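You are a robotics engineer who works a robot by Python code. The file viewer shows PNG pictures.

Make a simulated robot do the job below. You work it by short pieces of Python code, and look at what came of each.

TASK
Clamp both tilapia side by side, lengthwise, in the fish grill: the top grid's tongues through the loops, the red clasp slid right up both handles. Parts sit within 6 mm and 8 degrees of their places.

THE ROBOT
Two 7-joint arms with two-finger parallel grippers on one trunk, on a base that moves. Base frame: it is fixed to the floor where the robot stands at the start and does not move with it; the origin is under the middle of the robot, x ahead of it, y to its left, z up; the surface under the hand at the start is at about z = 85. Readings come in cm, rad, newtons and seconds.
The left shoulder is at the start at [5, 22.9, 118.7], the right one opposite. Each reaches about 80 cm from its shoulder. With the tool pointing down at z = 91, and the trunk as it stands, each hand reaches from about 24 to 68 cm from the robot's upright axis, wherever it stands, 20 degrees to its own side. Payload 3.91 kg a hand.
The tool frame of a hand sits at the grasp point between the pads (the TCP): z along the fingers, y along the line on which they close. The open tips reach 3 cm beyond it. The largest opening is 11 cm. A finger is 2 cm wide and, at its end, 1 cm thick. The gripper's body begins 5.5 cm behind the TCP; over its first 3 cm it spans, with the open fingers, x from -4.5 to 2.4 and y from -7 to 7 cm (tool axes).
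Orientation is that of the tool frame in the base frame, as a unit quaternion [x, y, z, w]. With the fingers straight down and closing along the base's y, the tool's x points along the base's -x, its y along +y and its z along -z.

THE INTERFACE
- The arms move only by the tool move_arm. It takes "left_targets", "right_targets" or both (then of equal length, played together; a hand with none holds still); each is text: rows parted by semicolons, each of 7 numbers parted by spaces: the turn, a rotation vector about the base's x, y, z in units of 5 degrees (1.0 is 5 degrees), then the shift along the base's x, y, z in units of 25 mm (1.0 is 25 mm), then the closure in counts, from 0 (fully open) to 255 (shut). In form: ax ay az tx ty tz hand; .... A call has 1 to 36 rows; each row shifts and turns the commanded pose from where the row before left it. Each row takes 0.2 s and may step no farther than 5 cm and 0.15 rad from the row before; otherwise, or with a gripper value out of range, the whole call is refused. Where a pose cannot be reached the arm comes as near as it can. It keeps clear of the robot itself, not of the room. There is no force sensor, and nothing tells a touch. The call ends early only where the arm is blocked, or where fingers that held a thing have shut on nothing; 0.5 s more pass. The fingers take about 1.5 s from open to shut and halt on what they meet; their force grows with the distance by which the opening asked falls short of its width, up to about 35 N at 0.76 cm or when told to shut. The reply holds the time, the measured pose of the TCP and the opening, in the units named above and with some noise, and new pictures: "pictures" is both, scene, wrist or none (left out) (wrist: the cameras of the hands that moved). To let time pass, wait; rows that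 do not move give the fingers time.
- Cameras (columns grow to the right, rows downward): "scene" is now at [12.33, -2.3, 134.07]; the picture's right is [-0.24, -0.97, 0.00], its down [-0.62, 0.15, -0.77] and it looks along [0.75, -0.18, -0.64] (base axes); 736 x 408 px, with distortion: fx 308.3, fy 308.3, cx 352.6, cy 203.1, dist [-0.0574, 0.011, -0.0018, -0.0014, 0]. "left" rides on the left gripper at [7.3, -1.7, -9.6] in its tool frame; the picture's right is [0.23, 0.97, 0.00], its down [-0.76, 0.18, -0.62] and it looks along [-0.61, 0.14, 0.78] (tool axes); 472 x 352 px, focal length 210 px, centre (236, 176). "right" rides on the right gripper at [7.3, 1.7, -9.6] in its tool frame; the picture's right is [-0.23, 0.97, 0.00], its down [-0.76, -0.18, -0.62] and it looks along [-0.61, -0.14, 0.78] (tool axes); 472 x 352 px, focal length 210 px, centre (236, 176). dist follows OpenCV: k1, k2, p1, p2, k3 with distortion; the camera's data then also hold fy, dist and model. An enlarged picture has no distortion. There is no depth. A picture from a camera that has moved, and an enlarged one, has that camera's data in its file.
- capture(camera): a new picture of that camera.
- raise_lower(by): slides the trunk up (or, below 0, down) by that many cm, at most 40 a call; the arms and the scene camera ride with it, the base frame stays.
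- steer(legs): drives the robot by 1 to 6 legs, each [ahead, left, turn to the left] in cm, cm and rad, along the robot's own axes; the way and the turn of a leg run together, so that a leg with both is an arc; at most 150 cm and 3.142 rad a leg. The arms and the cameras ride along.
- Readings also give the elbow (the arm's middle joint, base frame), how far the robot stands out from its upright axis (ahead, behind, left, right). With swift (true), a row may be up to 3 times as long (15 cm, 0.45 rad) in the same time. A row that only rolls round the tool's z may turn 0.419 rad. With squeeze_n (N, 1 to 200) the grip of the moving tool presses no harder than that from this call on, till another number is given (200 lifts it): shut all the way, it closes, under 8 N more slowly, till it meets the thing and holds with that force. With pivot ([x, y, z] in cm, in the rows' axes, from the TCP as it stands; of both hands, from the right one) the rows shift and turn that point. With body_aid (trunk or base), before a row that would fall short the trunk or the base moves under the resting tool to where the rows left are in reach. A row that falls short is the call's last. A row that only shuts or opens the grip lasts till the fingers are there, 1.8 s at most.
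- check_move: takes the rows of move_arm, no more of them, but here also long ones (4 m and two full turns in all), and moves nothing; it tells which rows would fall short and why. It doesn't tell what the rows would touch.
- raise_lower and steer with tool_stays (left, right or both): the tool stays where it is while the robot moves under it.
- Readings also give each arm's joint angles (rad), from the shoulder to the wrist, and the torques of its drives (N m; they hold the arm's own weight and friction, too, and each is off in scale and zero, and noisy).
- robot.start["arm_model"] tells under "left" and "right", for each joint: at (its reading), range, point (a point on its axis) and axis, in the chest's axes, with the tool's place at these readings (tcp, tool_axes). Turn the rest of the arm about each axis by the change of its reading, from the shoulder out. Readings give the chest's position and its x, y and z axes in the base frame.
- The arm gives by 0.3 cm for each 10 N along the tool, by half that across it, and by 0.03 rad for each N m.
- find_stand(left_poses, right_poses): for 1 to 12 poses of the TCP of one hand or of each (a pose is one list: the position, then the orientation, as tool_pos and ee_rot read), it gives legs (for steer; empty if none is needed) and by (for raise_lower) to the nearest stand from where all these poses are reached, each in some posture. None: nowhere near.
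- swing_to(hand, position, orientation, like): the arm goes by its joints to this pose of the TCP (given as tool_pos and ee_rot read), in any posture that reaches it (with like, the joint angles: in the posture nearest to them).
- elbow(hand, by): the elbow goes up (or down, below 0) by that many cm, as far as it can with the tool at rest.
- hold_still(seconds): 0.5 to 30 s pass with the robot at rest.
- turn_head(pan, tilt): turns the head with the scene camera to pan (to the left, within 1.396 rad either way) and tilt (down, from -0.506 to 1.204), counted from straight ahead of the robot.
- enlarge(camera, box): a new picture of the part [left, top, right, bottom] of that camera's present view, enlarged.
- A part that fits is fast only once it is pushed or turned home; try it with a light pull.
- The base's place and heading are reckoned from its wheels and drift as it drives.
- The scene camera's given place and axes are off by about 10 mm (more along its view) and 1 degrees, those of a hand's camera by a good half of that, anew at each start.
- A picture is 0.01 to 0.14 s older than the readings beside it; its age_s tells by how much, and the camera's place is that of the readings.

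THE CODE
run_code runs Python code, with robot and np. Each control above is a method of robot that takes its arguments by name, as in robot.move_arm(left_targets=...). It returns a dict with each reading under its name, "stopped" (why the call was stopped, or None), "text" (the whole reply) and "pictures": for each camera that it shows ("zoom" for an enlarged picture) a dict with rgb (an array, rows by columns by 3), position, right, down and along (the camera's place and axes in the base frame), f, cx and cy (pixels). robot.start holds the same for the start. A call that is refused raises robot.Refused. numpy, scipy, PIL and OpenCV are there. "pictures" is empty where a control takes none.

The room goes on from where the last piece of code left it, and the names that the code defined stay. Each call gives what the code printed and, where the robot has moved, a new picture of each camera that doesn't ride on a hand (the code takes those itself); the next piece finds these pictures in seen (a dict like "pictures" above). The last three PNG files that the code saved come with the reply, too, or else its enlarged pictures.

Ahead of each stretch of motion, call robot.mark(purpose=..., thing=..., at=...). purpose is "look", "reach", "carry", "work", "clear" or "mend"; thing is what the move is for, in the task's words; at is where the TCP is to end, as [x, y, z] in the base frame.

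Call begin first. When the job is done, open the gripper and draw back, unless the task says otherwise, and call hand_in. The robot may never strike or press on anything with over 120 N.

Request:
begin()

```text
The code runs in /workdir/runs/start0.
t: 0.0
left_tool_pos: [40.08, 11.62, 117.25]
left_ee_rot: [0.0, 1.0, 0.0, 0.0]
left_finger_gap: 11.01
left_joint angles: [1.826, 0.583, -1.311, 1.813, -1.253, 1.897, -1.831]
left_joint torques: [11.22, 0.08, 6.0, -1.55, -0.16, -0.01, -0.03]
left_elbow: [30.89, 38.44, 126.28]
right_tool_pos: [36.81, -19.67, 117.83]
right_ee_rot: [0.0, 1.0, 0.0, 0.0]
right_finger_gap: 10.98
right_joint angles: [1.751, 0.834, -1.157, 1.984, -1.211, 2.011, -1.883]
right_joint torques: [10.89, -0.5, 4.72, -1.69, -0.03, 0.07, -0.03]
right_elbow: [26.97, -44.48, 123.6]
trunk travel left (down, up): [-40.7, 9.6]
robot x, y, heading: [0.28, 0.08, 0.0]
stands out: [44.5, 29.5, 44.8, 51.4]
chest position: [-0.0, -0.04, 118.73]
chest axes: [[1.0, 0.0, 0.0], [0.0, 1.0, 0.0], [0.0, 0.0, 1.0]]
head pan, tilt: [-0.239, 0.695]
at 0 s; pictures: scene
```

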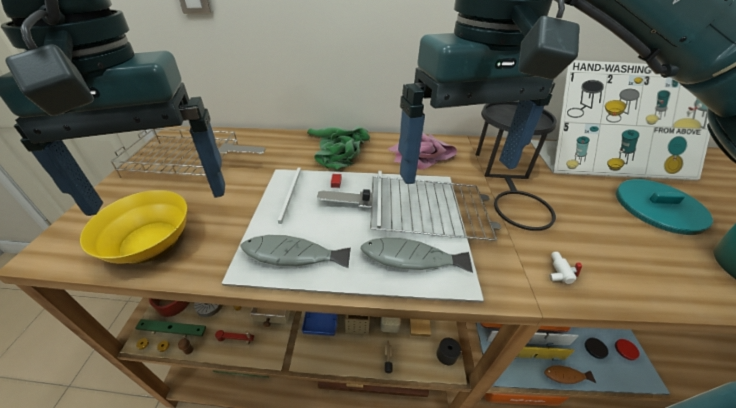

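```python
from PIL import Image
import cv2
print(robot.start.keys())
def save(p,n): Image.fromarray(p['rgb']).save(n)
r=robot.enlarge(camera='scene',box=[300,150,520,272]); z1=r['pictures']['zoom']; print({k:v for k,v in z1.items() if k!='rgb'}, z1['rgb'].shape); save(z1,'a.png')
r=robot.enlarge(camera='scene',box=[90,100,290,211]); z2=r['pictures']['zoom']; save(z2,'b.png')
r=robot.enlarge(camera='scene',box=[220,150,420,290]); z3=r['pictures']['zoom']; save(z3,'c.png')
print(r['text'])
```

```text
dict_keys(['stopped', 'text', 't', 'left_tool_pos', 'left_ee_rot', 'left_finger_gap', 'left_joint angles', 'left_joint torques', 'left_elbow', 'right_tool_pos', 'right_ee_rot', 'right_finger_gap', 'right_joint angles', 'right_joint torques', 'right_elbow', 'trunk travel left (down, up)', 'robot x, y, heading', 'stands out', 'chest position', 'chest axes', 'head pan, tilt', 'pictures', 'arm_model'])
{'position': array([ 12.33,  -2.3 , 134.07]), 'right': array([-0.2374, -0.9714,  0.    ]), 'down': array([-0.6215,  0.1519, -0.7685]), 'along': array([ 0.7465, -0.1825, -0.6398]), 'f': 1013.0, 'cx': 173.3, 'cy': 177.3, 'age_s': 0.093} (410, 736, 3)
2.89 times; it has an f, cx and cy of its own
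at 0 s; pictures: a.png, b.png, c.png
```

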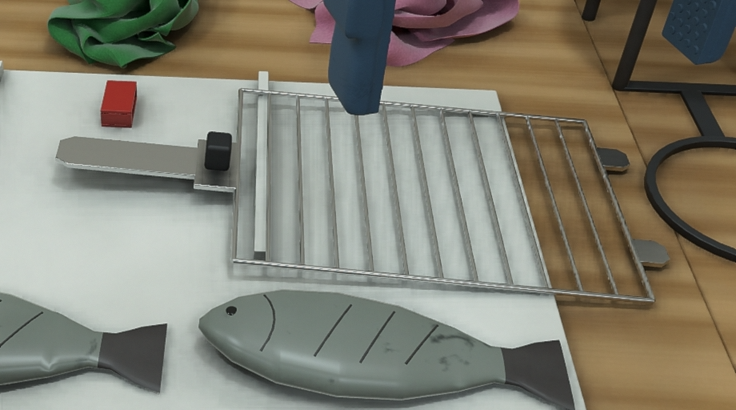

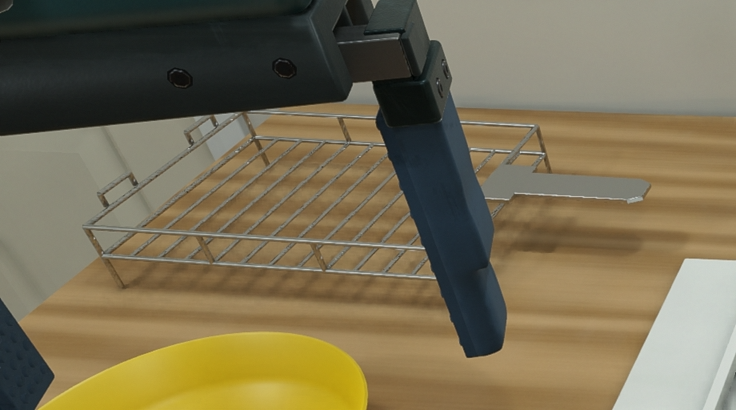

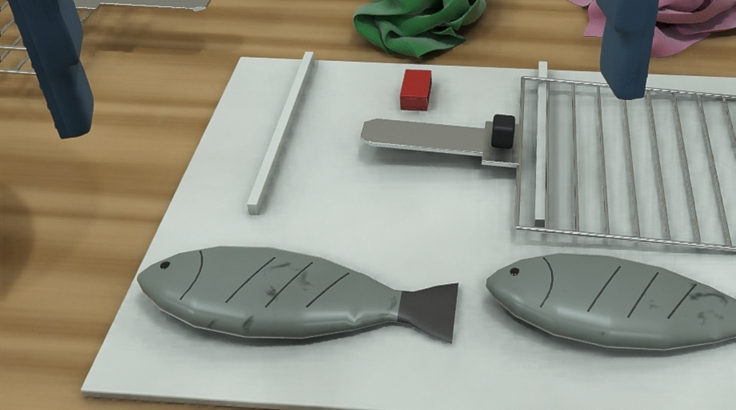

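```python
r=robot.capture(camera='left'); L0=r['pictures']['left']; save(L0,'a.png')
r=robot.capture(camera='right'); R0=r['pictures']['right']; save(R0,'b.png')
S0=robot.capture(camera='scene')['pictures']['scene']
for p in (L0,R0,S0): print({k:v for k,v in p.items() if k!='rgb'})
r=robot.enlarge(camera='scene',box=[305,160,400,215]); z4=r['pictures']['zoom']; save(z4,'c.png')
```

```text
{'position': array([ 32.68,   9.95, 126.92]), 'right': array([-2.275e-01,  9.738e-01, -5.000e-04]), 'down': array([0.7619, 0.1783, 0.6228]), 'along': array([ 0.6065,  0.1413, -0.7824]), 'f': 209.7, 'cx': 236.0, 'cy': 176.0, 'age_s': 0.11}
{'position': array([ 29.37, -17.89, 127.62]), 'right': array([ 2.285e-01,  9.735e-01, -2.000e-04]), 'down': array([ 0.7617, -0.1786,  0.6228]), 'along': array([ 0.6063, -0.1425, -0.7824]), 'f': 209.7, 'cx': 236.0, 'cy': 176.0, 'age_s': 0.099}
{'position': array([ 12.33,  -2.3 , 134.07]), 'right': array([-0.2374, -0.9714,  0.    ]), 'down': array([-0.6215,  0.1519, -0.7685]), 'along': array([ 0.7465, -0.1825, -0.6398]), 'f': 308.3, 'cx': 352.6, 'cy': 203.1, 'fy': 308.3, 'dist': array([-0.0574,  0.011 , -0.0018, -0.0014,  0.    ]), 'model': 'radial', 'age_s': 0.093}
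at 0 s; pictures: a.png, b.png, c.png
```

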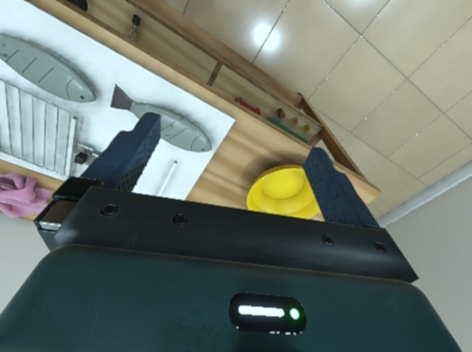

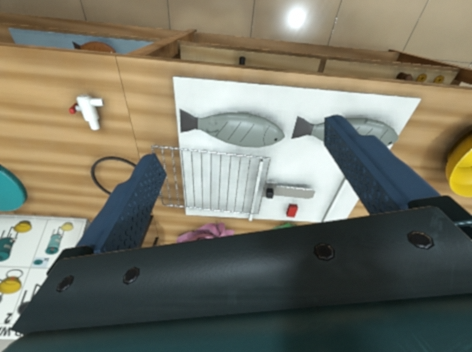

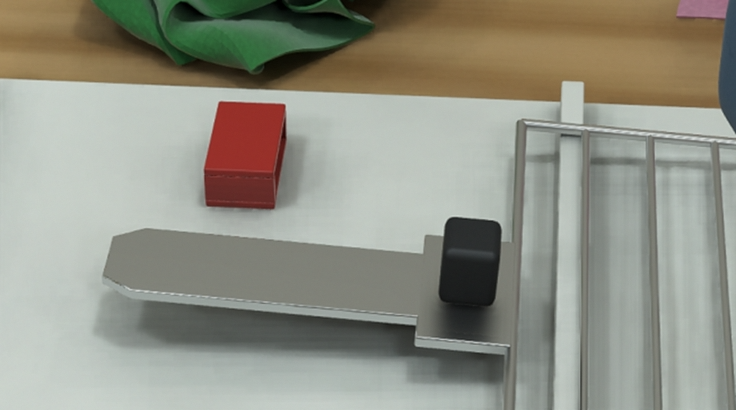

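```python
def ray(p,u,v):
    f=p['f']; 
    if 'dist' in p and p['dist'] is not None:
        K=np.array([[f,0,p['cx']],[0,p.get('fy',f),p['cy']],[0,0,1.]])
        x,y=cv2.undistortPoints(np.array([[[u,v]]],float),K,np.array(p['dist'],float))[0,0]
    else:
        x=(u-p['cx'])/f; y=(v-p['cy'])/f
    d=x*np.array(p['right'])+y*np.array(p['down'])+np.array(p['along'])
    return np.array(p['position'],float), d/np.linalg.norm(d)
def onz(p,u,v,z):
    o,d=ray(p,u,v); return o+d*(z-o[2])/d[2]
def proj(p,X):
    X=np.asarray(X,float); d=X-np.array(p['position'])
    c=np.array([d@np.array(p['right']),d@np.array(p['down']),d@np.array(p['along'])])
    if 'dist' in p and p['dist'] is not None:
        K=np.array([[p['f'],0,p['cx']],[0,p.get('fy',p['f']),p['cy']],[0,0,1.]])
        return cv2.projectPoints(c[None],np.zeros(3),np.zeros(3),K,np.array(p['dist'],float))[0][0,0]
    return np.array([p['cx']+p['f']*c[0]/c[2],p['cy']+p['f']*c[1]/c[2]])
def tri(*obs):
    A=np.zeros((3,3));b=np.zeros(3);R=[]
    for p,u,v in obs:
        o,d=ray(p,u,v);M=np.eye(3)-np.outer(d,d);A+=M;b+=M@o;R.append((o,M))
    X=np.linalg.solve(A,b)
    return X,[round(float(np.linalg.norm(M@(X-o))),2) for o,M in R]
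np.set_printoptions(precision=2,suppress=True)
print('basket feet',onz(z2,122,288,85),onz(z2,268,166,85),onz(z2,551,178,85))
print('board',[onz(S0,u,v,85.5) for u,v in [(223,284),(483,299),(450,177),(275,169)]])
print('fish1',onz(z3,138,277,87),onz(z3,457,312,87))
print('fish2',onz(z1,199,322,87),onz(S0,471,262,87))
print('clasp',onz(z4,205,206,85.5),onz(z4,274,209,85.5))
print('table edge',[onz(S0,u,v,85) for u,v in [(0,276),(200,291),(540,318),(730,324),(230,130),(470,136),(50,225)]])
def zoom(cam,box,name=None):
    p=robot.enlarge(camera=cam,box=box)['pictures']['zoom']
    if name: save(p,name)
    return p
zr1=zoom('right',[140,120,330,240],'a.png')
zr2=zoom('right',[245,165,325,225],'b.png')
zl1=zoom('left',[0,20,240,200],'c.png')
```

```text
basket feet [95.76 44.91 85.  ] [114.36  38.41  85.  ] [105.81  12.81  85.  ]
board [array([51.55, 13.32, 85.5 ]), array([ 36.9, -32.7,  85.5]), array([ 73.53, -44.96,  85.5 ]), array([88.98,  1.72, 85.5 ])]
fish1 [59.54  9.94 87.  ] [ 51.06 -11.3   87.  ]
fish2 [ 53.25 -13.95  87.  ] [ 44.18 -33.99  87.  ]
clasp [ 76.52 -12.05  85.5 ] [ 75.77 -14.38  85.5 ]
table edge [array([63.82, 58.53, 85.  ]), array([51.28, 17.63, 85.  ]), array([ 31.08, -40.78,  85.  ]), array([ 20.72, -73.54,  85.  ]), array([118.9 ,  16.11,  85.  ]), array([ 94.81, -63.8 ,  85.  ]), array([78.56, 55.79, 85.  ])]
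at 0 s; pictures: a.png, b.png, c.png
```

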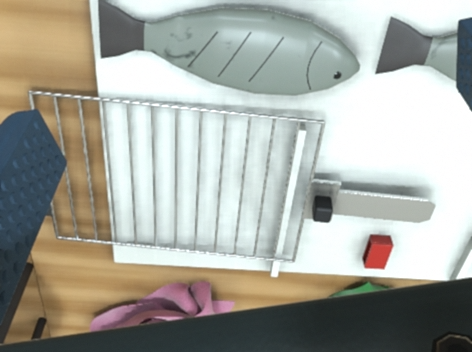

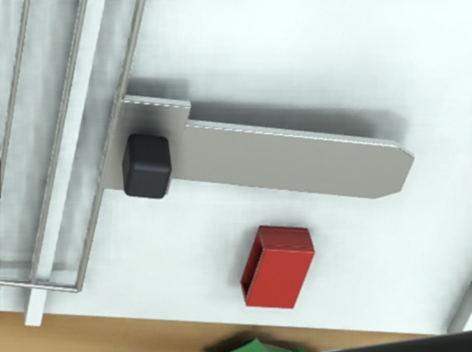

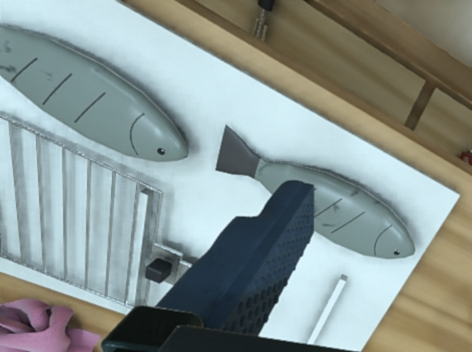

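```python
robot.mark(purpose='look',thing='fish grill basket',at=[40.08,11.62,117.25])
r=robot.turn_head(pan=0.75,tilt=0.7); S1=r['pictures']['scene']; print(r['text'])
print({k:v for k,v in S1.items() if k!='rgb'})
print(robot.start['arm_model'])
```

```text
t: 1.7
left_tool_pos: [40.08, 11.63, 117.25]
left_ee_rot: [0.0, 1.0, 0.0, 0.0]
left_finger_gap: 11.01
left_joint angles: [1.826, 0.583, -1.311, 1.813, -1.253, 1.897, -1.831]
left_joint torques: [11.14, 0.3, 6.13, -1.46, -0.15, 0.02, -0.05]
left_elbow: [30.89, 38.44, 126.28]
right_tool_pos: [36.8, -19.66, 117.83]
right_ee_rot: [0.0, 1.0, 0.0, 0.0]
right_finger_gap: 10.98
right_joint angles: [1.751, 0.834, -1.157, 1.984, -1.211, 2.011, -1.883]
right_joint torques: [10.71, -0.47, 4.68, -1.83, -0.05, 0.05, -0.03]
right_elbow: [26.97, -44.48, 123.6]
trunk travel left (down, up): [-40.7, 9.6]
robot x, y, heading: [0.28, 0.08, 0.0]
stands out: [44.5, 29.5, 44.8, 51.4]
chest position: [-0.0, -0.04, 118.73]
chest axes: [[1.0, 0.0, 0.0], [0.0, 1.0, 0.0], [0.0, 0.0, 1.0]]
head pan, tilt: [0.75, 0.7]
{'position': array([  9.98,   6.58, 134.01]), 'right': array([ 0.68, -0.73,  0.  ]), 'down': array([-0.47, -0.44, -0.77]), 'along': array([ 0.56,  0.52, -0.64]), 'f': 308.3, 'cx': 352.6, 'cy': 203.1, 'fy': 308.3, 'dist': array([-0.06,  0.01, -0.  , -0.  ,  0.  ]), 'model': 'radial', 'age_s': 0.113}
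{'left': {'at': [1.82596, 0.58364, -1.31127, 1.8134, -1.25245, 1.897, -1.82998], 'range': [[-1.15192, 2.96706], [-0.40143, 2.56563], [-2.56563, 2.56563], [0.03491, 2.51327], [-2.86234, 2.86234], [-2.00713, 2.00713], [-3.00197, 3.00197]], 'point': [[5.0, 16.46, 0.0], [5.0, 22.9, 0.0], [12.51, 28.02, 1.96], [30.93, 38.37, 7.3], [35.05, 30.27, 10.97], [40.02, 11.59, 17.52], [40.02, 11.59, 12.02]], 'axis': [[0.0, -1.0, 0.0], [-0.2525, 0.0, 0.9676], [-0.8074, -0.5511, -0.2107], [0.3809, -0.2141, -0.8995], [-0.2434, 0.9153, -0.3209], [0.9664, 0.257, 0.0001], [-0.0002, 0.0005, 1.0]], 'slides': [False, False, False, False, False, False, False], 'tcp': [40.02, 11.58, -1.48], 'tool_axes': [[-1.0, -0.0007, -0.0002], [-0.0007, 1.0, -0.0005], [0.0002, -0.0005, -1.0]]}, 'right': {'at': [1.75091, 0.83374, -1.15663, 1.98496, -1.21108, 2.00992, -1.88321], 'range': [[-1.15192, 2.96706], [-0.40143, 2.56563], [-2.56563, 2.56563], [0.03491, 2.51327], [-2.86234, 2.86234], [-2.00713, 2.00713], [-3.00197, 3.00197]], 'point': [[5.0, -16.46, 0.0], [5.0, -22.9, 0.0], [11.15, -29.79, 1.12], [26.69, -44.62, 4.77], [31.05, -37.22, 9.49], [36.73, -19.65, 18.16], [36.73, -19.65, 12.66]], 'axis': [[0.0, -1.0, 0.0], [0.1792, 0.0, -0.9838], [0.6612, -0.7404, 0.1204], [-0.4572, -0.2705, 0.8472], [0.2783, 0.8612, 0.4252], [-0.9516, 0.3075, 0.0001], [-0.0001, 0.0, -1.0]], 'slides': [False, False, False, False, False, False, False], 'tcp': [36.73, -19.65, -0.84], 'tool_axes': [[-1.0, 0.0, 0.0001], [0.0, 1.0, 0.0], [-0.0001, 0.0, -1.0]]}}
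at 2 s; pictures: scene
```

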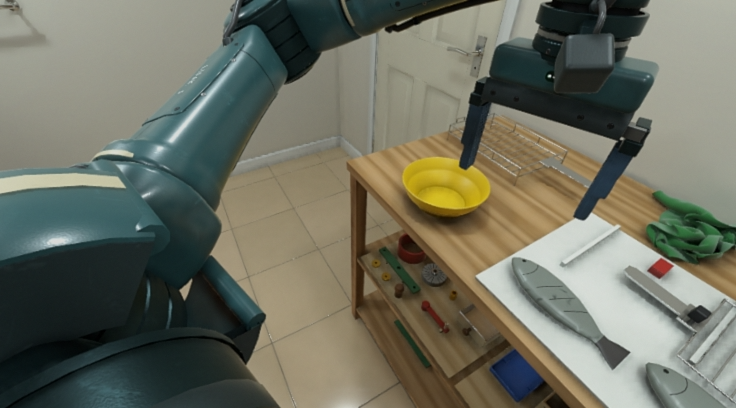

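```python
zb1=zoom('scene',[440,105,600,194],'a.png')
zc1=zoom('scene',[600,240,736,340],'b.png')
zf1=zoom('scene',[480,200,736,400],'c.png')
TH=np.radians(-18.0)
def uv(X): 
    X=np.asarray(X,float); c,s=np.cos(TH),np.sin(TH); return np.array([c*X[0]+s*X[1],-s*X[0]+c*X[1],X[2]])
def xy(U):
    U=np.asarray(U,float); c,s=np.cos(TH),np.sin(TH); return np.array([c*U[0]-s*U[1],s*U[0]+c*U[1],U[2]])
print('room corner',uv(onz(S1,339,146,0)),'left wall',uv(onz(S1,238,173,0)),'back wall',uv(onz(S1,352,157,0)))
print('table corner',uv(onz(S1,347,161,85)),'leg foot',uv(onz(S1,355,318,0)), 'edge',uv(onz(S1,590,405,85)))
print('corner tri',tri((S1,347,161),(S0,0,272)))
print('board corner',tri((S1,476,275),(S0,223,283),(R0,421,98),(L0,236,119)))
```

```text
room corner [111.43 221.53   0.  ] left wall [ 24.8  222.66   0.  ] back wall [112.57 200.29   0.  ]
table corner [43.53 77.94 85.  ] leg foot [44.85 74.52  0.  ] edge [43.65  4.39 85.  ]
corner tri (array([71.32, 66.44, 79.48]), [0.28, 0.28])
board corner (array([49.91, 13.18, 87.71]), [0.57, 0.56, 0.26, 0.95])
at 2 s; pictures: a.png, b.png, c.png
```

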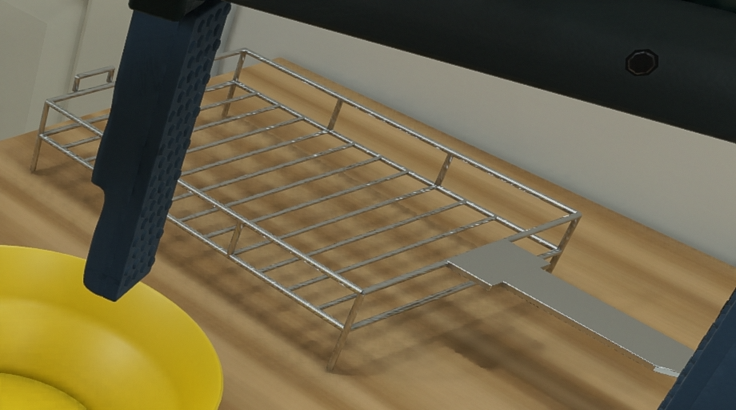

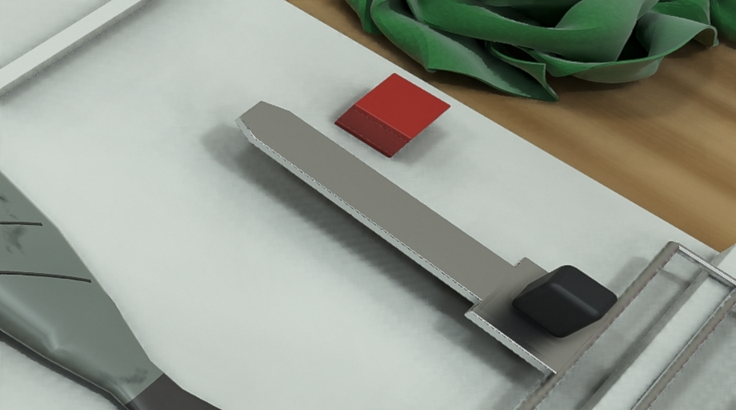

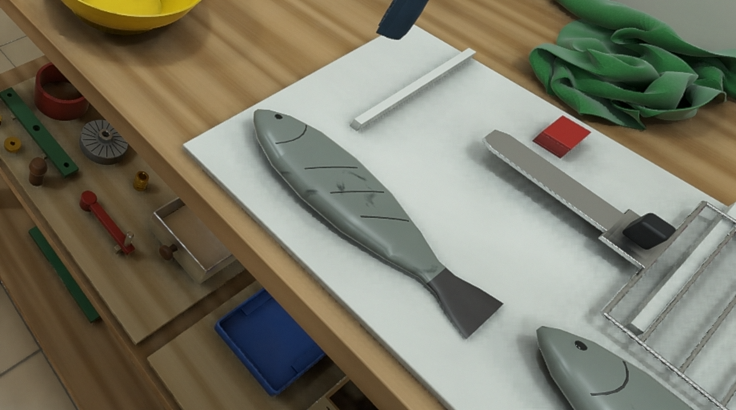

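```python
from scipy.spatial.transform import Rotation as Rot
DOWN=Rot.from_quat([0,1,0,0])
def ori(yaw,tilt=0.0):
    # yaw: deg in table frame of the direction the hand 'faces' (camera behind); tilt: deg fingers lean towards that direction
    return Rot.from_euler('z',TH+np.radians(yaw))*Rot.from_euler('y',-np.radians(tilt))*DOWN
def pose(U,R): return list(map(float,xy(U)))+list(map(float,R.as_quat()))
for nm,kw in [('L far fish',dict(left_poses=[pose([91.5,60,90],ori(-90))])),
              ('R far fish',dict(right_poses=[pose([91.5,60,90],ori(90))])),
              ('R clasp',dict(right_poses=[pose([87,28,93],ori(90)),pose([87,40,93],ori(90))])),
              ('both',dict(right_poses=[pose([87,28,93],ori(90))],left_poses=[pose([87,43,95],ori(-90))])),
              ('clasp pick',dict(left_poses=[pose([78,11,89],ori(-90))])),
              ('clasp pick R',dict(right_poses=[pose([78,11,89],ori(90))]))]:
    r=robot.find_stand(**kw); print(nm,r['text'])
```

```text
L far fish legs: [[97.5, 82.5, 0.0], [0.0, 0.0, -1.571]]
by: -10.0
R far fish legs: [[75.0, 90.0, 0.0]]
by: 0.0
R clasp legs: [[15.0, 15.0, 0.0], [0.0, 0.0, 1.047]]
by: -10.0
both legs: None
by: None
clasp pick legs: [[7.5, -15.0, 0.0], [0.0, 0.0, -1.047]]
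by: 0.0
clasp pick R legs: [[15.0, 7.5, 0.0], [0.0, 0.0, 0.524]]
by: 0.0
at 2 s; pictures: scene
```

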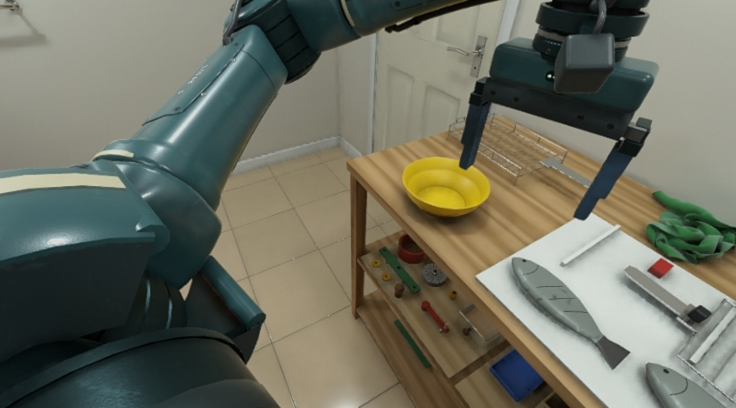

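```python
zs_f1=zoom('scene',[410,70,533,180],'a.png')
zl_f1=zoom('left',[60,100,200,205],'b.png')
zl_f2=zoom('left',[280,130,420,235],'c.png')
st0=robot.capture(camera='left')
print(st0.keys())
def T_of(r,h): return np.array(r[h+'_tool_pos']),Rot.from_quat(r[h+'_ee_rot'])
P,Rr=T_of(robot.start,'left')
for sy in (1,-1):
  for x in (1,-1):
    for y in (5.5,6.5):
        X=P+Rr.apply([x,sy*y,3]); print(x,sy*y,proj(zs_f1,X),proj(zl_f1,X),proj(zl_f2,X),proj(z2,X))
```

```text
dict_keys(['stopped', 'text', 'taken', 'pictures'])
1 5.5 [320.54 389.44] [854.06 172.32] [116.46  71.72] [ 20.14 434.24]
1 6.5 [291.48 377.02] [897.38 181.48] [159.78  80.88] [-22.03 440.28]
-1 5.5 [350.87 363.29] [814.22 245.44] [ 76.62 144.84] [ 49.03 387.56]
-1 6.5 [322.27 351.63] [854.63 253.28] [117.03 152.68] [  9.1  393.02]
1 -5.5 [709.9  555.82] [316.6   58.66] [-421.    -41.94] [451.34 372.53]
1 -6.5 [753.15 574.31] [261.42  46.99] [-476.18  -53.61] [487.8  367.31]
-1 -5.5 [731.48 518.42] [317.54 149.17] [-420.06   48.57] [458.7  331.55]
-1 -6.5 [773.47 535.53] [267.04 139.38] [-470.56   38.78] [493.46 326.79]
at 2 s; pictures: a.png, b.png, c.png
```

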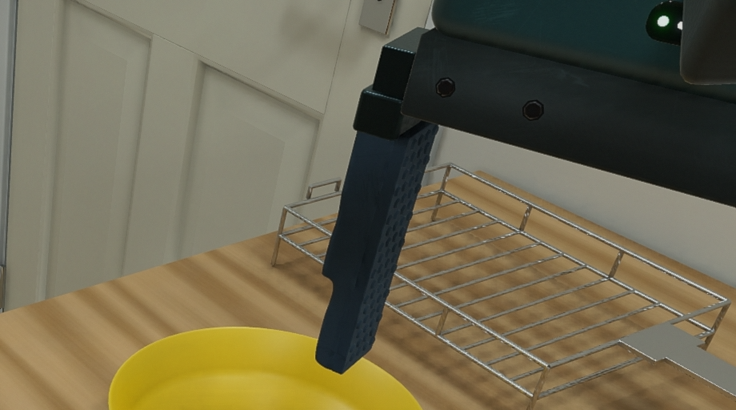

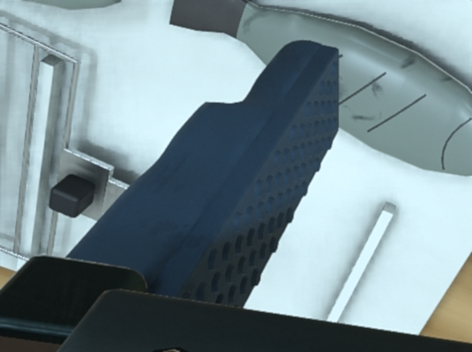

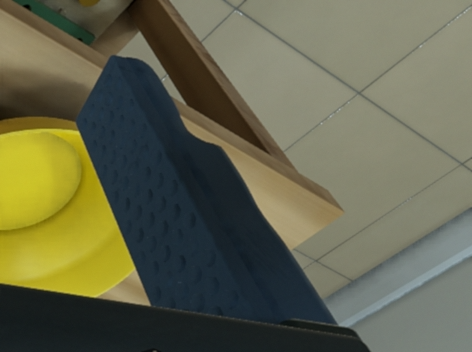

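```python
from scipy.optimize import least_squares
OBS=[]   # (pic, cam, name or fixed xyz, u, v, stand)
def add(p,cam,d,stand=0):
    for k,(u,v) in d.items(): OBS.append((p,cam,k,u,v,stand))
FIX=[]
def addfix(p,cam,X,u,v): FIX.append((p,cam,np.array(X),u,v))
add(z1,'scene',dict(e2=(231.5,310.5),gFL=(239,90),gNL=(235,260),gNR=(653,300),gFR=(586,121),t2f=(559,341)))
add(z3,'scene',dict(e1=(164,265.5),e2=(514.5,271.5),t1f=(458,284),t1n=(452,342),bNL=(82,390),barL=(248,206),barR=(258,207)))
add(z4,'scene',dict(cFL=(219,102),cFR=(286,104),cNR=(274,172),cNL=(205,170),cbNL=(206,206),cbNR=(274,209),plNL=(415,337),gFL=(521,123),hF=(113,236),hN=(103,272),b2L=(562,82),b2R=(583,82)))
add(zr1,'right',dict(e2=(337.5,76),t1n=(392,17),t1f=(376,72),gNL=(324,122),gNR=(31,92),gFR=(57,238),gFL=(296,260),t2f=(102,57)))
add(zr2,'right',dict(cNL=(314,252),cNR=(264,249),cFR=(247,305),cFL=(294,308),cbNL=(308,229),cbNR=(260,226),plNL=(190,107),gFL=(80,290),hN=(414,157),hF=(402,189),b2L=(40,326),b2R=(25,325)))
add(R0,'right',dict(bNL=(421,98)))
add(zl1,'left',dict(e2=(161.5,151.5),e1=(397,253),t1n=(225,124),t1f=(216,170),bNL=(460,196),gNL=(163,193)))
add(zl_f1,'left',dict(barR=(383,210),barL=(393,215),gNL=(73,36),t1f=(170,23)))
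add(zl_f2,'left',dict(tab=(344,212)))
add(S1,'scene',dict(tab=(347,161)))
add(zf1,'scene',dict(e1=(278.5,116),e2=(581,346),t1n=(467,338),t1f=(503,303),bNL=(183,145),gNL=(604,314),gFL=(704,203),barL=(354,118),barR=(361,124)))
add(zc1,'scene',dict(cFL=(394,73),cFR=(450,106),cNR=(411,140),cNL=(355,104),cbNL=(335,123),cbNR=(390,157),plNL=(471,309),gFL=(673,246),hF=(262,101),hN=(240,116)))
add(z2,'scene',dict(kfNL=(122,288),ktNL=(86,226),ktFR=(537,126),kfFL=(268,166)))
add(zb1,'scene',dict(ktNL=(47,102),kfNL=(34,172),kfFL=(224,118),ktFR=(579,215)))
P,Rr=T_of(robot.start,'left'); F=lambda x,y:P+Rr.apply([x,y,3])
w=0.95
addfix(zl_f1,'left',F(w,-5.5),338,48);addfix(zl_f1,'left',F(-w,-5.5),338,131);addfix(zl_f2,'left',F(w,5.5),111,55);addfix(zl_f2,'left',F(-w,5.5),77,120)
addfix(zs_f1,'scene',F(w,5.5),342,374);addfix(zs_f1,'scene',F(-w,5.5),371,348);addfix(z2,'scene',F(w,-5.5),467,357);addfix(z2,'scene',F(-w,5.5),55,374)
CAL={c:np.zeros(6) for c in ('scene','left','right')}
def cor(p,cam,cal=None):
    d=CAL[cam] if cal is None else cal
    A=np.array([p['right'],p['down'],p['along']],float).T
    B=A@Rot.from_rotvec(d[:3]).as_matrix()
    q=dict(p); q['position']=np.array(p['position'])+A@d[3:]; q['right'],q['down'],q['along']=B.T
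    return q
F0={'scene':308.3,'left':209.7,'right':209.7}
def sig(p,cam): return max(1.0,0.35*p['f']/F0[cam])
def standT(X,s): 
    c,sn=np.cos(s[2]),np.sin(s[2]); return np.array([c*X[0]-sn*X[1]+s[0],sn*X[0]+c*X[1]+s[1],X[2]])
def BA(verbose=True):
    names=sorted({o[2] for o in OBS}); names=[n for n in names if len({tuple(np.round(o[0]['position'],0)) for o in OBS if o[2]==n})>1]
    obs=[o for o in OBS if o[2] in names]
    stands=sorted({o[5] for o in obs}); last=stands[-1]; others=stands[:-1]
    cams=list(CAL)
    x0=np.concatenate([CAL[c] for c in cams]+[np.zeros(3) for s in others]+[tri(*[(cor(o[0],o[1]),o[3],o[4]) for o in obs if o[2]==n])[0] for n in names])
    k=18+3*len(others); idx={n:k+3*i for i,n in enumerate(names)}
    def res(x):
        cal={c:x[6*i:6*i+6] for i,c in enumerate(cams)}; cache={}; out=[]
        def g(p,c):
            if id(p) not in cache: cache[id(p)]=cor(p,c,cal[c])
            return cache[id(p)]
        for p,c,n,u,v,s in obs:
            X=x[idx[n]:idx[n]+3]
            if s!=last: j=18+3*others.index(s); X=standT(X,x[j:j+3])
            out+=list((proj(g(p,c),X)-[u,v])/sig(p,c))
        for p,c,X,u,v in FIX:
            out+=list((proj(g(p,c),X)-[u,v])/(p['f']*0.08/np.linalg.norm(X-p['position'])))
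        for c in cams:
            m=1 if c=='scene' else 0.6
            out+=list(cal[c][:3]/(0.015*m))+list(cal[c][3:]/(1.0*m))
        for j in range(len(others)): out+=list(x[18+3*j:21+3*j]/[3,3,0.05])
        return np.array(out)
    s=least_squares(res,x0,loss='soft_l1',f_scale=2.0)
    for i,c in enumerate(cams): CAL[c]=s.x[6*i:6*i+6]
    cov=np.linalg.inv(s.jac.T@s.jac); sd=np.sqrt(np.diag(cov))
    PT={n:s.x[idx[n]:idx[n]+3] for n in names}
    r=res(s.x)
    for i,c in enumerate(cams): print(c,np.degrees(CAL[c][:3]),CAL[c][3:],'sd',np.degrees(sd[6*i:6*i+3]),sd[6*i+3:6*i+6])
    print('stands',s.x[18:k],'rms',np.sqrt(np.mean(r**2)))
    for i,o in enumerate(obs):
        if np.abs(r[2*i:2*i+2]).max()>2.5: print('big',o[1],o[2],o[3:],r[2*i:2*i+2])
    print('fix',r[2*len(obs):2*len(obs)+2*len(FIX)])
    if verbose:
        for n in names:
            if verbose is True or any(n.startswith(v) for v in verbose): print(n,uv(PT[n]),sd[idx[n]:idx[n]+3])
    return PT
PT=BA()
zr_f1=zoom('right',[60,130,200,235],'a.png')
zr_f2=zoom('right',[290,90,430,195],'b.png')
zr_f3=zoom('right',[160,65,300,170],'c.png')
```

```text
scene [-0.41 -0.28  0.01] [-0.32  0.19  0.43] sd [0.09 0.1  0.05] [0.08 0.06 0.06]
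left [-0.75  0.04  0.07] [-0.19  0.3  -0.78] sd [0.29 0.19 0.17] [0.08 0.1  0.1 ]
right [0.15 0.01 0.18] [-0.22 -0.18  0.45] sd [0.26 0.28 0.21] [0.27 0.28 0.19]
stands [] rms 1.4987233184478723
big left gNL (163, 193, 0) [-2.96 -1.85]
big left gNL (73, 36, 0) [ 1.41 20.04]
fix [ 0.44 -0.19  0.32 -0.37 -0.09 -0.1  -0.7   0.51  0.51 -0.38  0.48  0.02
 -1.97  0.09  0.36  0.26]
b2L [81.99  0.5  86.66] [0.85 0.25 0.6 ]
b2R [81.91 -0.27 86.73] [0.86 0.26 0.6 ]
bNL [44.21 28.97 85.71] [0.34 0.13 0.39]
barL [60.76 22.49 86.74] [0.55 0.09 0.47]
barR [60.76 21.71 86.68] [0.55 0.09 0.47]
cFL [78.8  12.57 87.38] [0.62 0.12 0.38]
cFR [78.8  10.23 87.37] [0.62 0.14 0.39]
cNL [74.92 12.55 87.29] [0.57 0.11 0.37]
cNR [75.02 10.2  87.18] [0.57 0.13 0.38]
cbNL [74.79 12.55 85.86] [0.57 0.11 0.39]
cbNR [74.8  10.22 85.87] [0.57 0.13 0.39]
e1 [52.45 25.75 88.72] [0.44 0.1  0.42]
e2 [53.94  1.84 88.43] [0.33 0.12 0.33]
gFL [77.93  1.93 87.57] [0.6  0.19 0.39]
gFR [ 78.26 -25.11  85.82] [1.12 0.92 1.  ]
gNL [59.08  1.81 87.49] [0.39 0.13 0.35]
gNR [ 59.06 -24.85  86.01] [0.51 0.54 0.67]
hF [69.54 14.75 88.43] [0.5  0.09 0.35]
hN [67.84 14.8  88.29] [0.49 0.09 0.35]
kfFL [94.18 70.72 85.45] [1.71 0.64 0.8 ]
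kfNL [74.77 70.78 85.86] [1.28 0.68 0.73]
ktFR [93.59 44.18 90.72] [1.38 0.22 0.63]
ktNL [76.7  72.76 90.06] [1.3  0.69 0.66]
plNL [66.32  4.85 87.64] [0.47 0.13 0.36]
t1f [54.67  5.82 86.04] [0.35 0.1  0.35]
t1n [49.42  5.79 86.19] [0.31 0.09 0.34]
t2f [ 54.92 -18.09  86.26] [0.42 0.37 0.56]
tab [41.89 76.14 84.89] [0.88 1.21 1.06]
at 2 s; pictures: a.png, b.png, c.png
```

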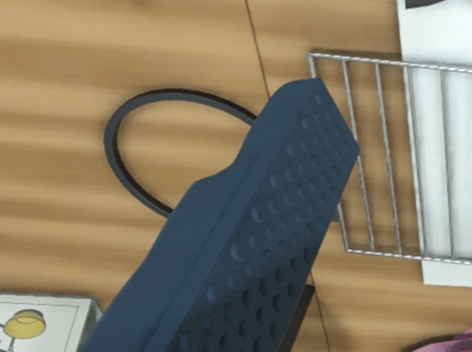

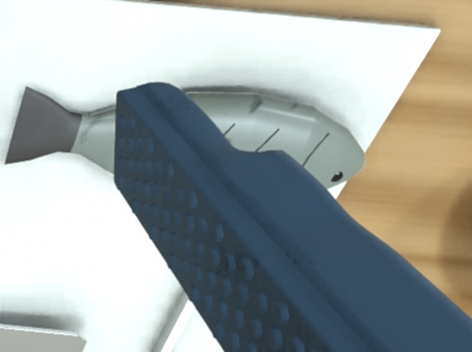

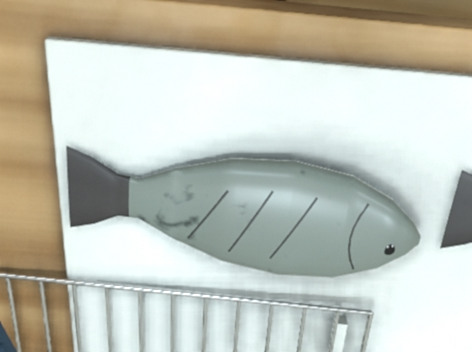

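```python
OBS[:]=[o for o in OBS if not (o[1]=='left' and o[2]=='gNL') and not (o[0] is R0)]
P,Rr=T_of(robot.start,'right'); F=lambda x,y:P+Rr.apply([x,y,3])
addfix(zr_f1,'right',F(w,-5.5),321,79);addfix(zr_f1,'right',F(-w,-5.5),359,149);addfix(zr_f2,'right',F(w,5.5),117,92);addfix(zr_f2,'right',F(-w,5.5),114,180)
add(zr_f2,'right',dict(bNL=(441,29),e1=(337,177),t1n=(26,86),t1f=(5,163)))
add(zr_f3,'right',dict(e2=(389.5,249),t2n=(67,146),t2f=(71,227),gNL=(372,312),bNR=(46,39),n2=(420,240)))
add(z1,'scene',dict(n2=(199,322)))
add(S0,'scene',dict(bNR=(483,298.5)))
PT=BA()
for n,(u,v) in dict(near=(270,157),far=(280,276),neck1=(129,178),neck2=(129,218)).items(): print(n,uv(onz(cor(zr_f3,'right'),u,v,86.5)),uv(onz(cor(zr_f3,'right'),u,v,87.5)))
zf2=zoom('scene',[500,245,640,380],'a.png')
zk=zoom('scene',[660,290,736,340],'b.png')
```

```text
scene [-0.36 -0.36 -0.03] [-0.28  0.2   0.5 ] sd [0.09 0.09 0.04] [0.08 0.06 0.05]
left [-1.14  0.22  0.12] [-0.25  0.19 -0.75] sd [0.21 0.15 0.15] [0.07 0.08 0.09]
right [-0.04 -0.09  0.1 ] [-0.16 -0.18  0.8 ] sd [0.15 0.14 0.11] [0.06 0.06 0.08]
stands [] rms 0.4862955273168425
fix [ 0.2  -0.23  0.08 -0.38  0.1  -0.17 -0.59  0.38  1.02 -0.26  1.07  0.14
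 -2.26  0.04 -0.06  0.08  0.41 -0.42  1.13  0.17 -0.59 -0.18 -0.42  0.49]
b2L [82.76  0.58 86.19] [0.79 0.24 0.56]
b2R [82.67 -0.2  86.27] [0.79 0.25 0.57]
bNL [44.64 29.33 85.12] [0.23 0.1  0.26]
bNR [ 44.24 -18.51  86.34] [0.15 0.22 0.54]
barL [61.35 22.76 86.22] [0.42 0.08 0.38]
barR [61.35 21.98 86.16] [0.41 0.08 0.37]
cFL [79.56 12.77 86.87] [0.48 0.12 0.3 ]
cFR [79.56 10.4  86.86] [0.48 0.13 0.3 ]
cNL [75.64 12.74 86.78] [0.43 0.11 0.28]
cNR [75.73 10.36 86.68] [0.43 0.12 0.29]
cbNL [75.51 12.74 85.33] [0.44 0.11 0.3 ]
cbNR [75.52 10.39 85.34] [0.44 0.12 0.3 ]
e1 [53.22 26.16 87.9 ] [0.25 0.09 0.23]
e2 [54.34  1.89 88.04] [0.19 0.08 0.19]
gFL [78.69  2.02 87.07] [0.47 0.17 0.3 ]
gFR [ 79.09 -25.3   85.29] [0.94 0.78 0.87]
gNL [59.72  1.89 86.95] [0.25 0.09 0.23]
gNR [ 59.6  -25.01  85.54] [0.33 0.37 0.48]
hF [70.19 14.95 87.95] [0.36 0.09 0.25]
hN [68.47 14.99 87.79] [0.35 0.09 0.25]
kfFL [94.76 71.35 85.11] [1.69 0.62 0.8 ]
kfNL [75.17 71.34 85.54] [1.26 0.66 0.72]
ktFR [94.28 44.65 90.36] [1.34 0.2  0.62]
ktNL [77.08 73.31 89.79] [1.28 0.67 0.65]
n2 [53.85  3.82 87.39] [0.24 0.08 0.28]
plNL [66.91  4.95 87.16] [0.33 0.11 0.26]
t1f [55.16  5.89 85.53] [0.21 0.07 0.21]
t1n [49.86  5.85 85.67] [0.18 0.07 0.2 ]
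t2f [ 55.6  -18.27  85.6 ] [0.23 0.22 0.36]
tab [42.12 76.92 84.76] [0.87 1.19 1.01]
near [49.66 -5.96 86.5 ] [49.27 -6.01 87.5 ]
far [57.68 -4.54 86.5 ] [57.09 -4.63 87.5 ]
neck1 [ 51.65 -14.3   86.5 ] [ 51.21 -14.15  87.5 ]
neck2 [ 54.28 -14.38  86.5 ] [ 53.78 -14.23  87.5 ]
at 2 s; pictures: a.png, b.png
```

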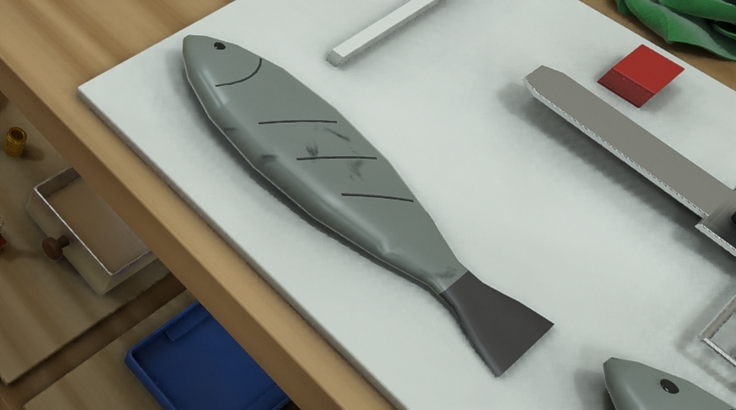

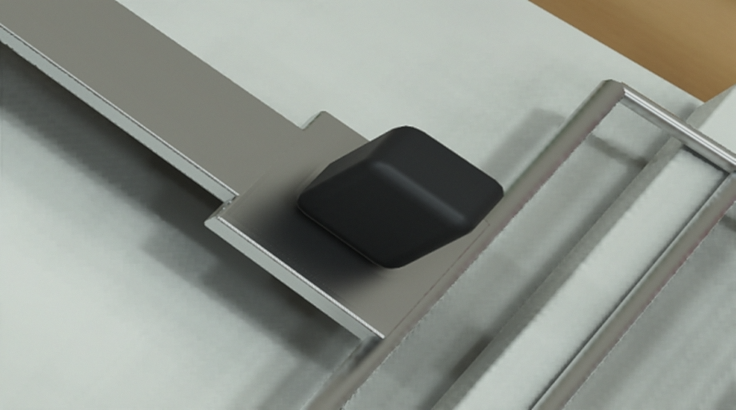

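```python
from scipy.spatial.transform import Slerp
from scipy.interpolate import PchipInterpolator
ST=dict(robot.start); GR={'left':0,'right':0}
def cnt(g): return int(np.clip(round(255*(1-g/11.0)),0,255))
def upd(r):
    for k,v in r.items():
        if k not in('pictures','text'): ST[k]=v
def rows_for(h,wps,grip=None,step=3.5,astep=0.13,nmin=2,start=None,gspan=(0,1)):
    # wps: list of (U in table frame, Rotation); smooth path with eased ends
    P0,R0_=T_of(ST,h) if start is None else start
    Ps=[P0]+[xy(w[0]) for w in wps]; Rs=[R0_]+[w[1] for w in wps]
    L=[max(np.linalg.norm(Ps[i+1]-Ps[i])/step,(Rs[i+1]*Rs[i].inv()).magnitude()/astep,1e-3) for i in range(len(wps))]
    s=np.r_[0,np.cumsum(L)]; fp=PchipInterpolator(s,np.array([uv(p) for p in Ps])); fr=Slerp(s,Rot.concatenate(Rs))
    n=max(nmin,int(np.ceil(s[-1]))+1)
    while True:
        wv=np.minimum(1,np.minimum(np.arange(n)+1,np.arange(n)[::-1]+1)/2.2); t=np.r_[0,np.cumsum(wv)]/wv.sum()*s[-1]; t=np.clip(t,0,s[-1])
        Pp=np.array([xy(p) for p in fp(t)]); Rp=fr(t)
        d=np.diff(Pp,axis=0); a=np.array([(Rp[i+1]*Rp[i].inv()).as_rotvec() for i in range(n)])
        if np.linalg.norm(d,axis=1).max()<min(4.9,step*1.5) and np.linalg.norm(a,axis=1).max()<0.148: break
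        n+=1
    g0=GR[h]; g1=g0 if grip is None else grip
    out=[]
    for i in range(n):
        f=np.clip(((i+1)/n-gspan[0])/(gspan[1]-gspan[0]),0,1)
        out.append(' '.join('%.4f'%x for x in list(np.degrees(a[i])/5)+list(d[i]/2.5))+' %d'%round(g0+(g1-g0)*f))
    return out
def ypr(R):
    e=(Rot.from_euler('z',-TH)*R*DOWN.inv()).as_euler('ZYX',degrees=True); return e*np.array([1,-1,1])
def rep(r,h):
    P,R_=T_of(r,h); print('t',r['t'],'stopped',r['stopped'],'U',uv(P),'ypr',ypr(R_),'gap',r[h+'_finger_gap'],'q',r[h+'_joint angles'],'tau',r[h+'_joint torques'],'elbow',uv(r[h+'_elbow']))
def send(h,rows,pictures='both',**kw):
    for i in range(0,len(rows),36):
        r=robot.move_arm(**{h+'_targets':'; '.join(rows[i:i+36])},pictures=pictures,**kw); upd(r)
        GR[h]=int(rows[i:i+36][-1].split()[-1])
        if r['stopped']: print(r['text']); break
    rep(r,h); return r
def go(h,wps,grip=None,pictures='both',squeeze=None,**kw):
    return send(h,rows_for(h,wps,grip,**kw),pictures,**({} if squeeze is None else dict(squeeze_n=squeeze)))
def chk(h,wps,grip=None,**kw):
    rows=rows_for(h,wps,grip,**kw); print(len(rows),'rows:',robot.check_move(**{h+'_targets':'; '.join(rows[:36])})['text'])
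def mark(p,t,U): robot.mark(purpose=p,thing=t,at=[round(float(x),1) for x in xy(U)])
print(uv(ST['right_tool_pos']))
R2=ori(-93.1)
chk('right',[([53.3,-5.0,96],R2),([53.3,-5.0,88.7],R2)])
mark('reach','tilapia',[53.3,-5,88.8])
r=go('right',[([52,-6.2,103],ori(-75)),([53.3,-5.0,96],R2)],grip=cnt(9.4))
R1=r['pictures']['right']; save(R1,'a.png')
zA=zoom('right',[110,0,360,186],'b.png')
```

```text
[ 41.09  -7.33 117.83]
19 rows: every row is in reach
t 5.2 stopped None U [53.07 -5.04 96.01] ypr [-93.19   0.09  -0.06] gap 9.44 q [1.62, 0.764, -1.749, 1.656, -1.546, 1.424, -0.314] tau [13.59, 0.08, 5.83, -0.04, -0.13, -0.03, -0.03] elbow [ 40.5  -32.25 119.33]
at 5 s; pictures: scene, a.png, b.png
```

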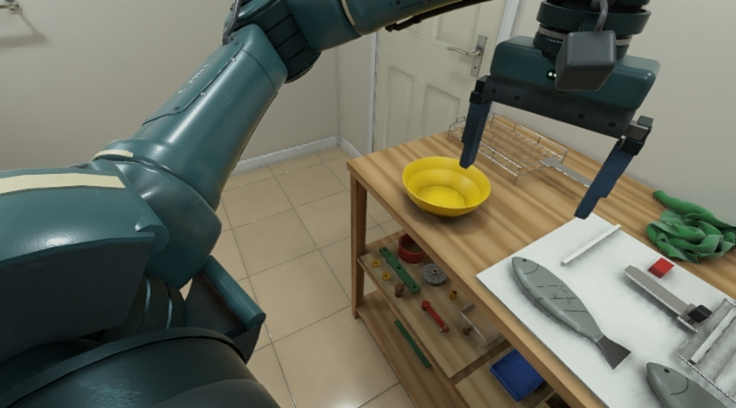

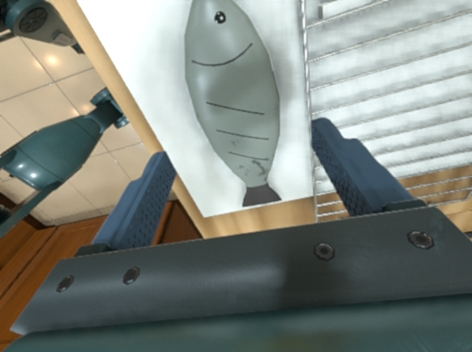

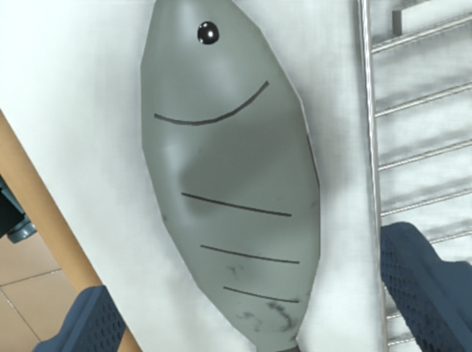

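```python
def projN(p,X):
    d=X-np.array(p['position']); c=np.stack([d@np.array(p['right']),d@np.array(p['down']),d@np.array(p['along'])],-1)
    x=c[...,0]/c[...,2]; y=c[...,1]/c[...,2]
    if 'dist' in p and p['dist'] is not None:
        k1,k2,p1,p2,k3=p['dist']; r2=x*x+y*y; k=1+k1*r2+k2*r2*r2+k3*r2**3
        x,y=x*k+2*p1*x*y+p2*(r2+2*x*x),y*k+p1*(r2+2*y*y)+2*p2*x*y
    return np.stack([p['cx']+p['f']*x,p['cy']+p['f']*y],-1)
def ortho(p,cam,z,u0,u1,v0,v1,s=30,name=None,tick=1):
    # picture: up = +u, left = +v
    U,V=np.meshgrid(u1-np.arange(int((u1-u0)*s))/s,v1-np.arange(int((v1-v0)*s))/s,indexing='ij')
    c,sn=np.cos(TH),np.sin(TH); X=np.stack([c*U-sn*V,sn*U+c*V,np.full_like(U,z)],-1)
    m=projN(cor(p,cam),X).astype(np.float32); im=cv2.remap(np.ascontiguousarray(p['rgb']),m[...,0],m[...,1],cv2.INTER_CUBIC)
    ov=im.copy()
    for u in range(int(np.ceil(u0)),int(u1)+1):
        if u%tick==0: y=int(round((u1-u)*s)); cv2.line(ov,(0,y),(im.shape[1],y),(0,0,255),1)
    for v in range(int(np.ceil(v0)),int(v1)+1):
        if v%tick==0: x=int(round((v1-v)*s)); cv2.line(ov,(x,0),(x,im.shape[0]),(0,0,255),1)
    im=cv2.addWeighted(im,0.8,ov,0.2,0)
    for u in range(int(np.ceil(u0)),int(u1)+1):
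        if u%tick==0: cv2.putText(im,str(u),(2,int((u1-u)*s)+4),0,0.4,(255,0,0),1)
    for v in range(int(np.ceil(v0)),int(v1)+1):
        if v%tick==0: cv2.putText(im,str(v),(int((v1-v)*s)-8,12),0,0.4,(255,0,0),1)
    if name: Image.fromarray(im).save(name)
    return im
add(zA,'right',dict(e2=(208,33),s1n=(181.5,194),s1f=(291.5,215),s2n=(201,246),s2f=(299,262.5),s3n=(223,288),gl_n=(154.5,115.5),gl_f=(268.5,82)))
add(zr_f3,'right',dict(s1n=(317,198),s1f=(271,258),s2n=(273,191),s2f=(229,251),s3n=(228,190.5),gl_n=(368,204),gl_f=(353.5,269)))
add(z1,'scene',dict(s1n=(314.5,356),s1f=(351.5,305.5),s2n=(360,362),s2f=(394.5,311),s3n=(405.5,364),gl_n=(261,350.5),gl_f=(264,293.5)))
PT=BA(['e','s','gl','gN','cb'])
ortho(R1,'right',86.8,46,62,-20,6,name='a.png');
zB=zoom('right',[190,150,330,255],'b.png')
```

```text
scene [-0.53 -0.4  -0.04] [-0.31  0.12  0.54] sd [0.07 0.08 0.03] [0.08 0.06 0.05]
left [-0.79  0.25  0.15] [-0.25  0.28 -0.76] sd [0.15 0.12 0.15] [0.06 0.07 0.09]
right [0.3  0.15 0.09] [-0.18 -0.08  0.76] sd [0.09 0.12 0.1 ] [0.07 0.05 0.06]
stands [] rms 0.493226336135684
fix [ 0.29 -0.21  0.13 -0.33 -0.05 -0.18 -0.69  0.43  2.08 -0.54  2.19 -0.21
 -1.69 -0.07  0.55 -0.02  0.07 -0.59  0.68  0.06 -1.49 -0.16 -1.32  0.44]
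cbNL [74.81 12.73 85.68] [0.3  0.09 0.23]
cbNR [74.81 10.39 85.7 ] [0.3  0.09 0.23]
e1 [52.77 26.02 88.24] [0.16 0.07 0.16]
e2 [53.94  1.96 88.34] [0.05 0.04 0.08]
gNL [59.27  1.96 87.25] [0.15 0.07 0.17]
gNR [ 59.21 -24.73  85.8 ] [0.28 0.33 0.44]
gl_f [55.56  0.01 88.23] [0.05 0.04 0.11]
gl_n [51.17  0.16 88.13] [0.05 0.04 0.09]
s1f [55.38 -5.25 87.84] [0.05 0.05 0.1 ]
s1n [51.06 -2.92 88.08] [0.05 0.04 0.09]
s2f [55.27 -7.86 87.6 ] [0.05 0.06 0.1 ]
s2n [50.99 -5.54 87.84] [0.05 0.05 0.09]
s3n [51.24 -8.17 87.62] [0.05 0.05 0.09]
at 5 s; pictures: a.png, b.png
```

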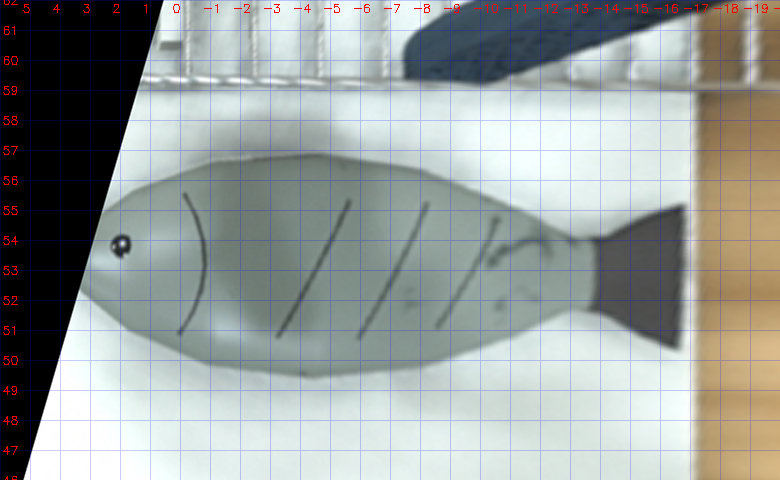

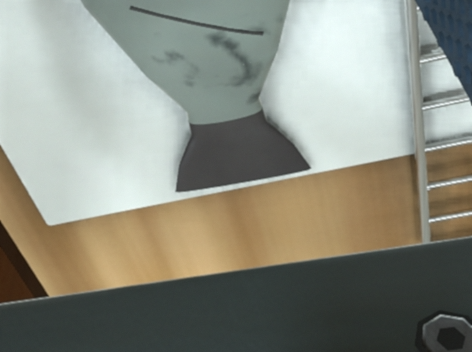

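```python
add(zB,'right',dict(t2n=(176,192),t2f=(311,168),bNR=(48,225),s3n=(130,8)))
R2=ori(-91.7)
r=go('right',[([53.15,-4.7,89.0],R2)],step=2.5,pictures='wrist'); save(r['pictures']['right'],'a.png')
r=send('right',['0 0 0 0 0 0 255'],pictures='wrist',squeeze_n=15); RG2=r['pictures']['right']; save(RG2,'b.png'); G2=T_of(r,'right')
```

```text
t 6.5 stopped None U [53.44 -4.73 88.94] ypr [-91.79   0.03  -0.16] gap 9.44 q [1.489, 0.721, -1.791, 1.581, -1.637, 1.3, -0.349] tau [13.41, 1.02, 5.51, 0.36, -0.15, -0.06, 0.03] elbow [ 41.01 -30.55 116.48]
t 8.2 stopped None U [53.42 -4.73 88.99] ypr [-91.79   0.03  -0.16] gap 7.51 q [1.489, 0.723, -1.789, 1.583, -1.637, 1.3, -0.349] tau [13.75, 0.77, 5.6, 0.14, -0.1, 0.05, -0.01] elbow [ 41.01 -30.55 116.48]
at 8 s; pictures: scene, a.png, b.png
```

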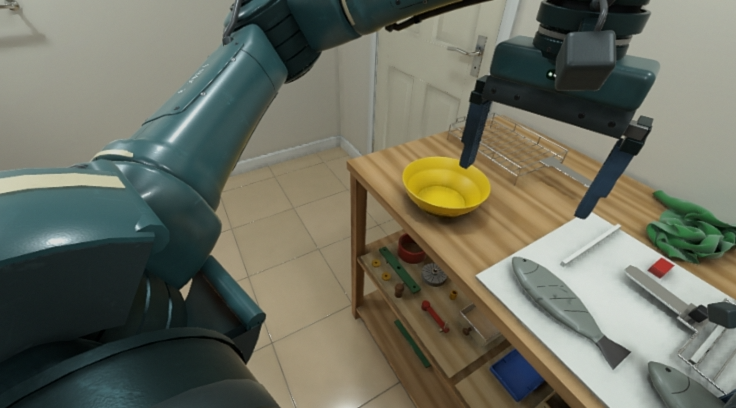

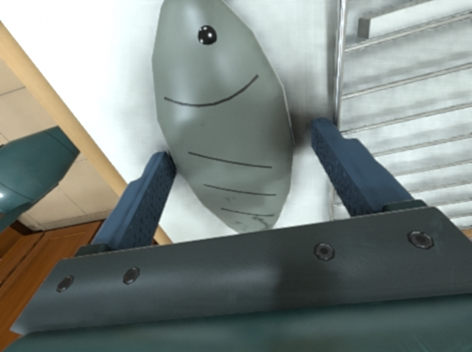

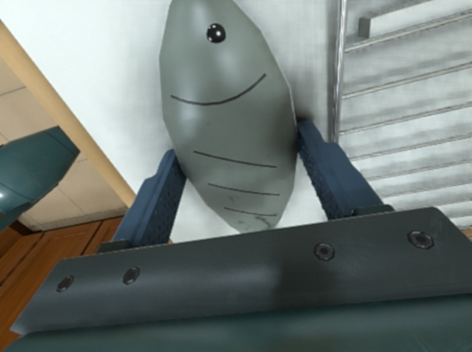

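```python
mark('carry','tilapia',[50,-3,103])
r=go('right',[([53.3,-4.7,94],R2),([50,-3,103],R2)],step=2.8); Rl=r['pictures']['right']; save(Rl,'a.png')
for (u,v) in [(110,108),(128,122),(97,93),(60,35),(82,50)]:
    print([uv(onz(cor(R1,'right'),u,v,z)) for z in (0,10,20)])
zC=zoom('right',[0,0,270,201],'b.png')
ortho(Rl,'right',12,-40,60,-50,30,s=8,name='c.png',tick=5);
```

```text
t 10.0 stopped None U [ 49.77  -3.05 103.12] ypr [-91.38  -0.     0.  ] gap 7.51 q [1.745, 0.75, -1.684, 1.765, -1.445, 1.553, -0.229] tau [13.96, -0.07, 6.6, -1.32, 0.03, 0.05, -0.08] elbow [ 40.6  -31.52 122.21]
[array([-17.24, -17.18,   0.  ]), array([-10.36, -15.36,  10.  ]), array([ -3.49, -13.53,  20.  ])]
[array([-12.88, -26.29,   0.  ]), array([ -6.42, -23.6 ,  10.  ]), array([  0.05, -20.91,  20.  ])]
[array([-18.6 ,  -9.09,   0.  ]), array([-11.59,  -8.04,  10.  ]), array([-4.58, -6.98, 20.  ])]
[array([-17.6 ,  15.04,   0.  ]), array([-10.69,  13.8 ,  10.  ]), array([-3.77, 12.56, 20.  ])]
[array([-12.67,   7.98,   0.  ]), array([-6.22,  7.41, 10.  ]), array([ 0.22,  6.83, 20.  ])]
at 10 s; pictures: scene, a.png, b.png, c.png
```

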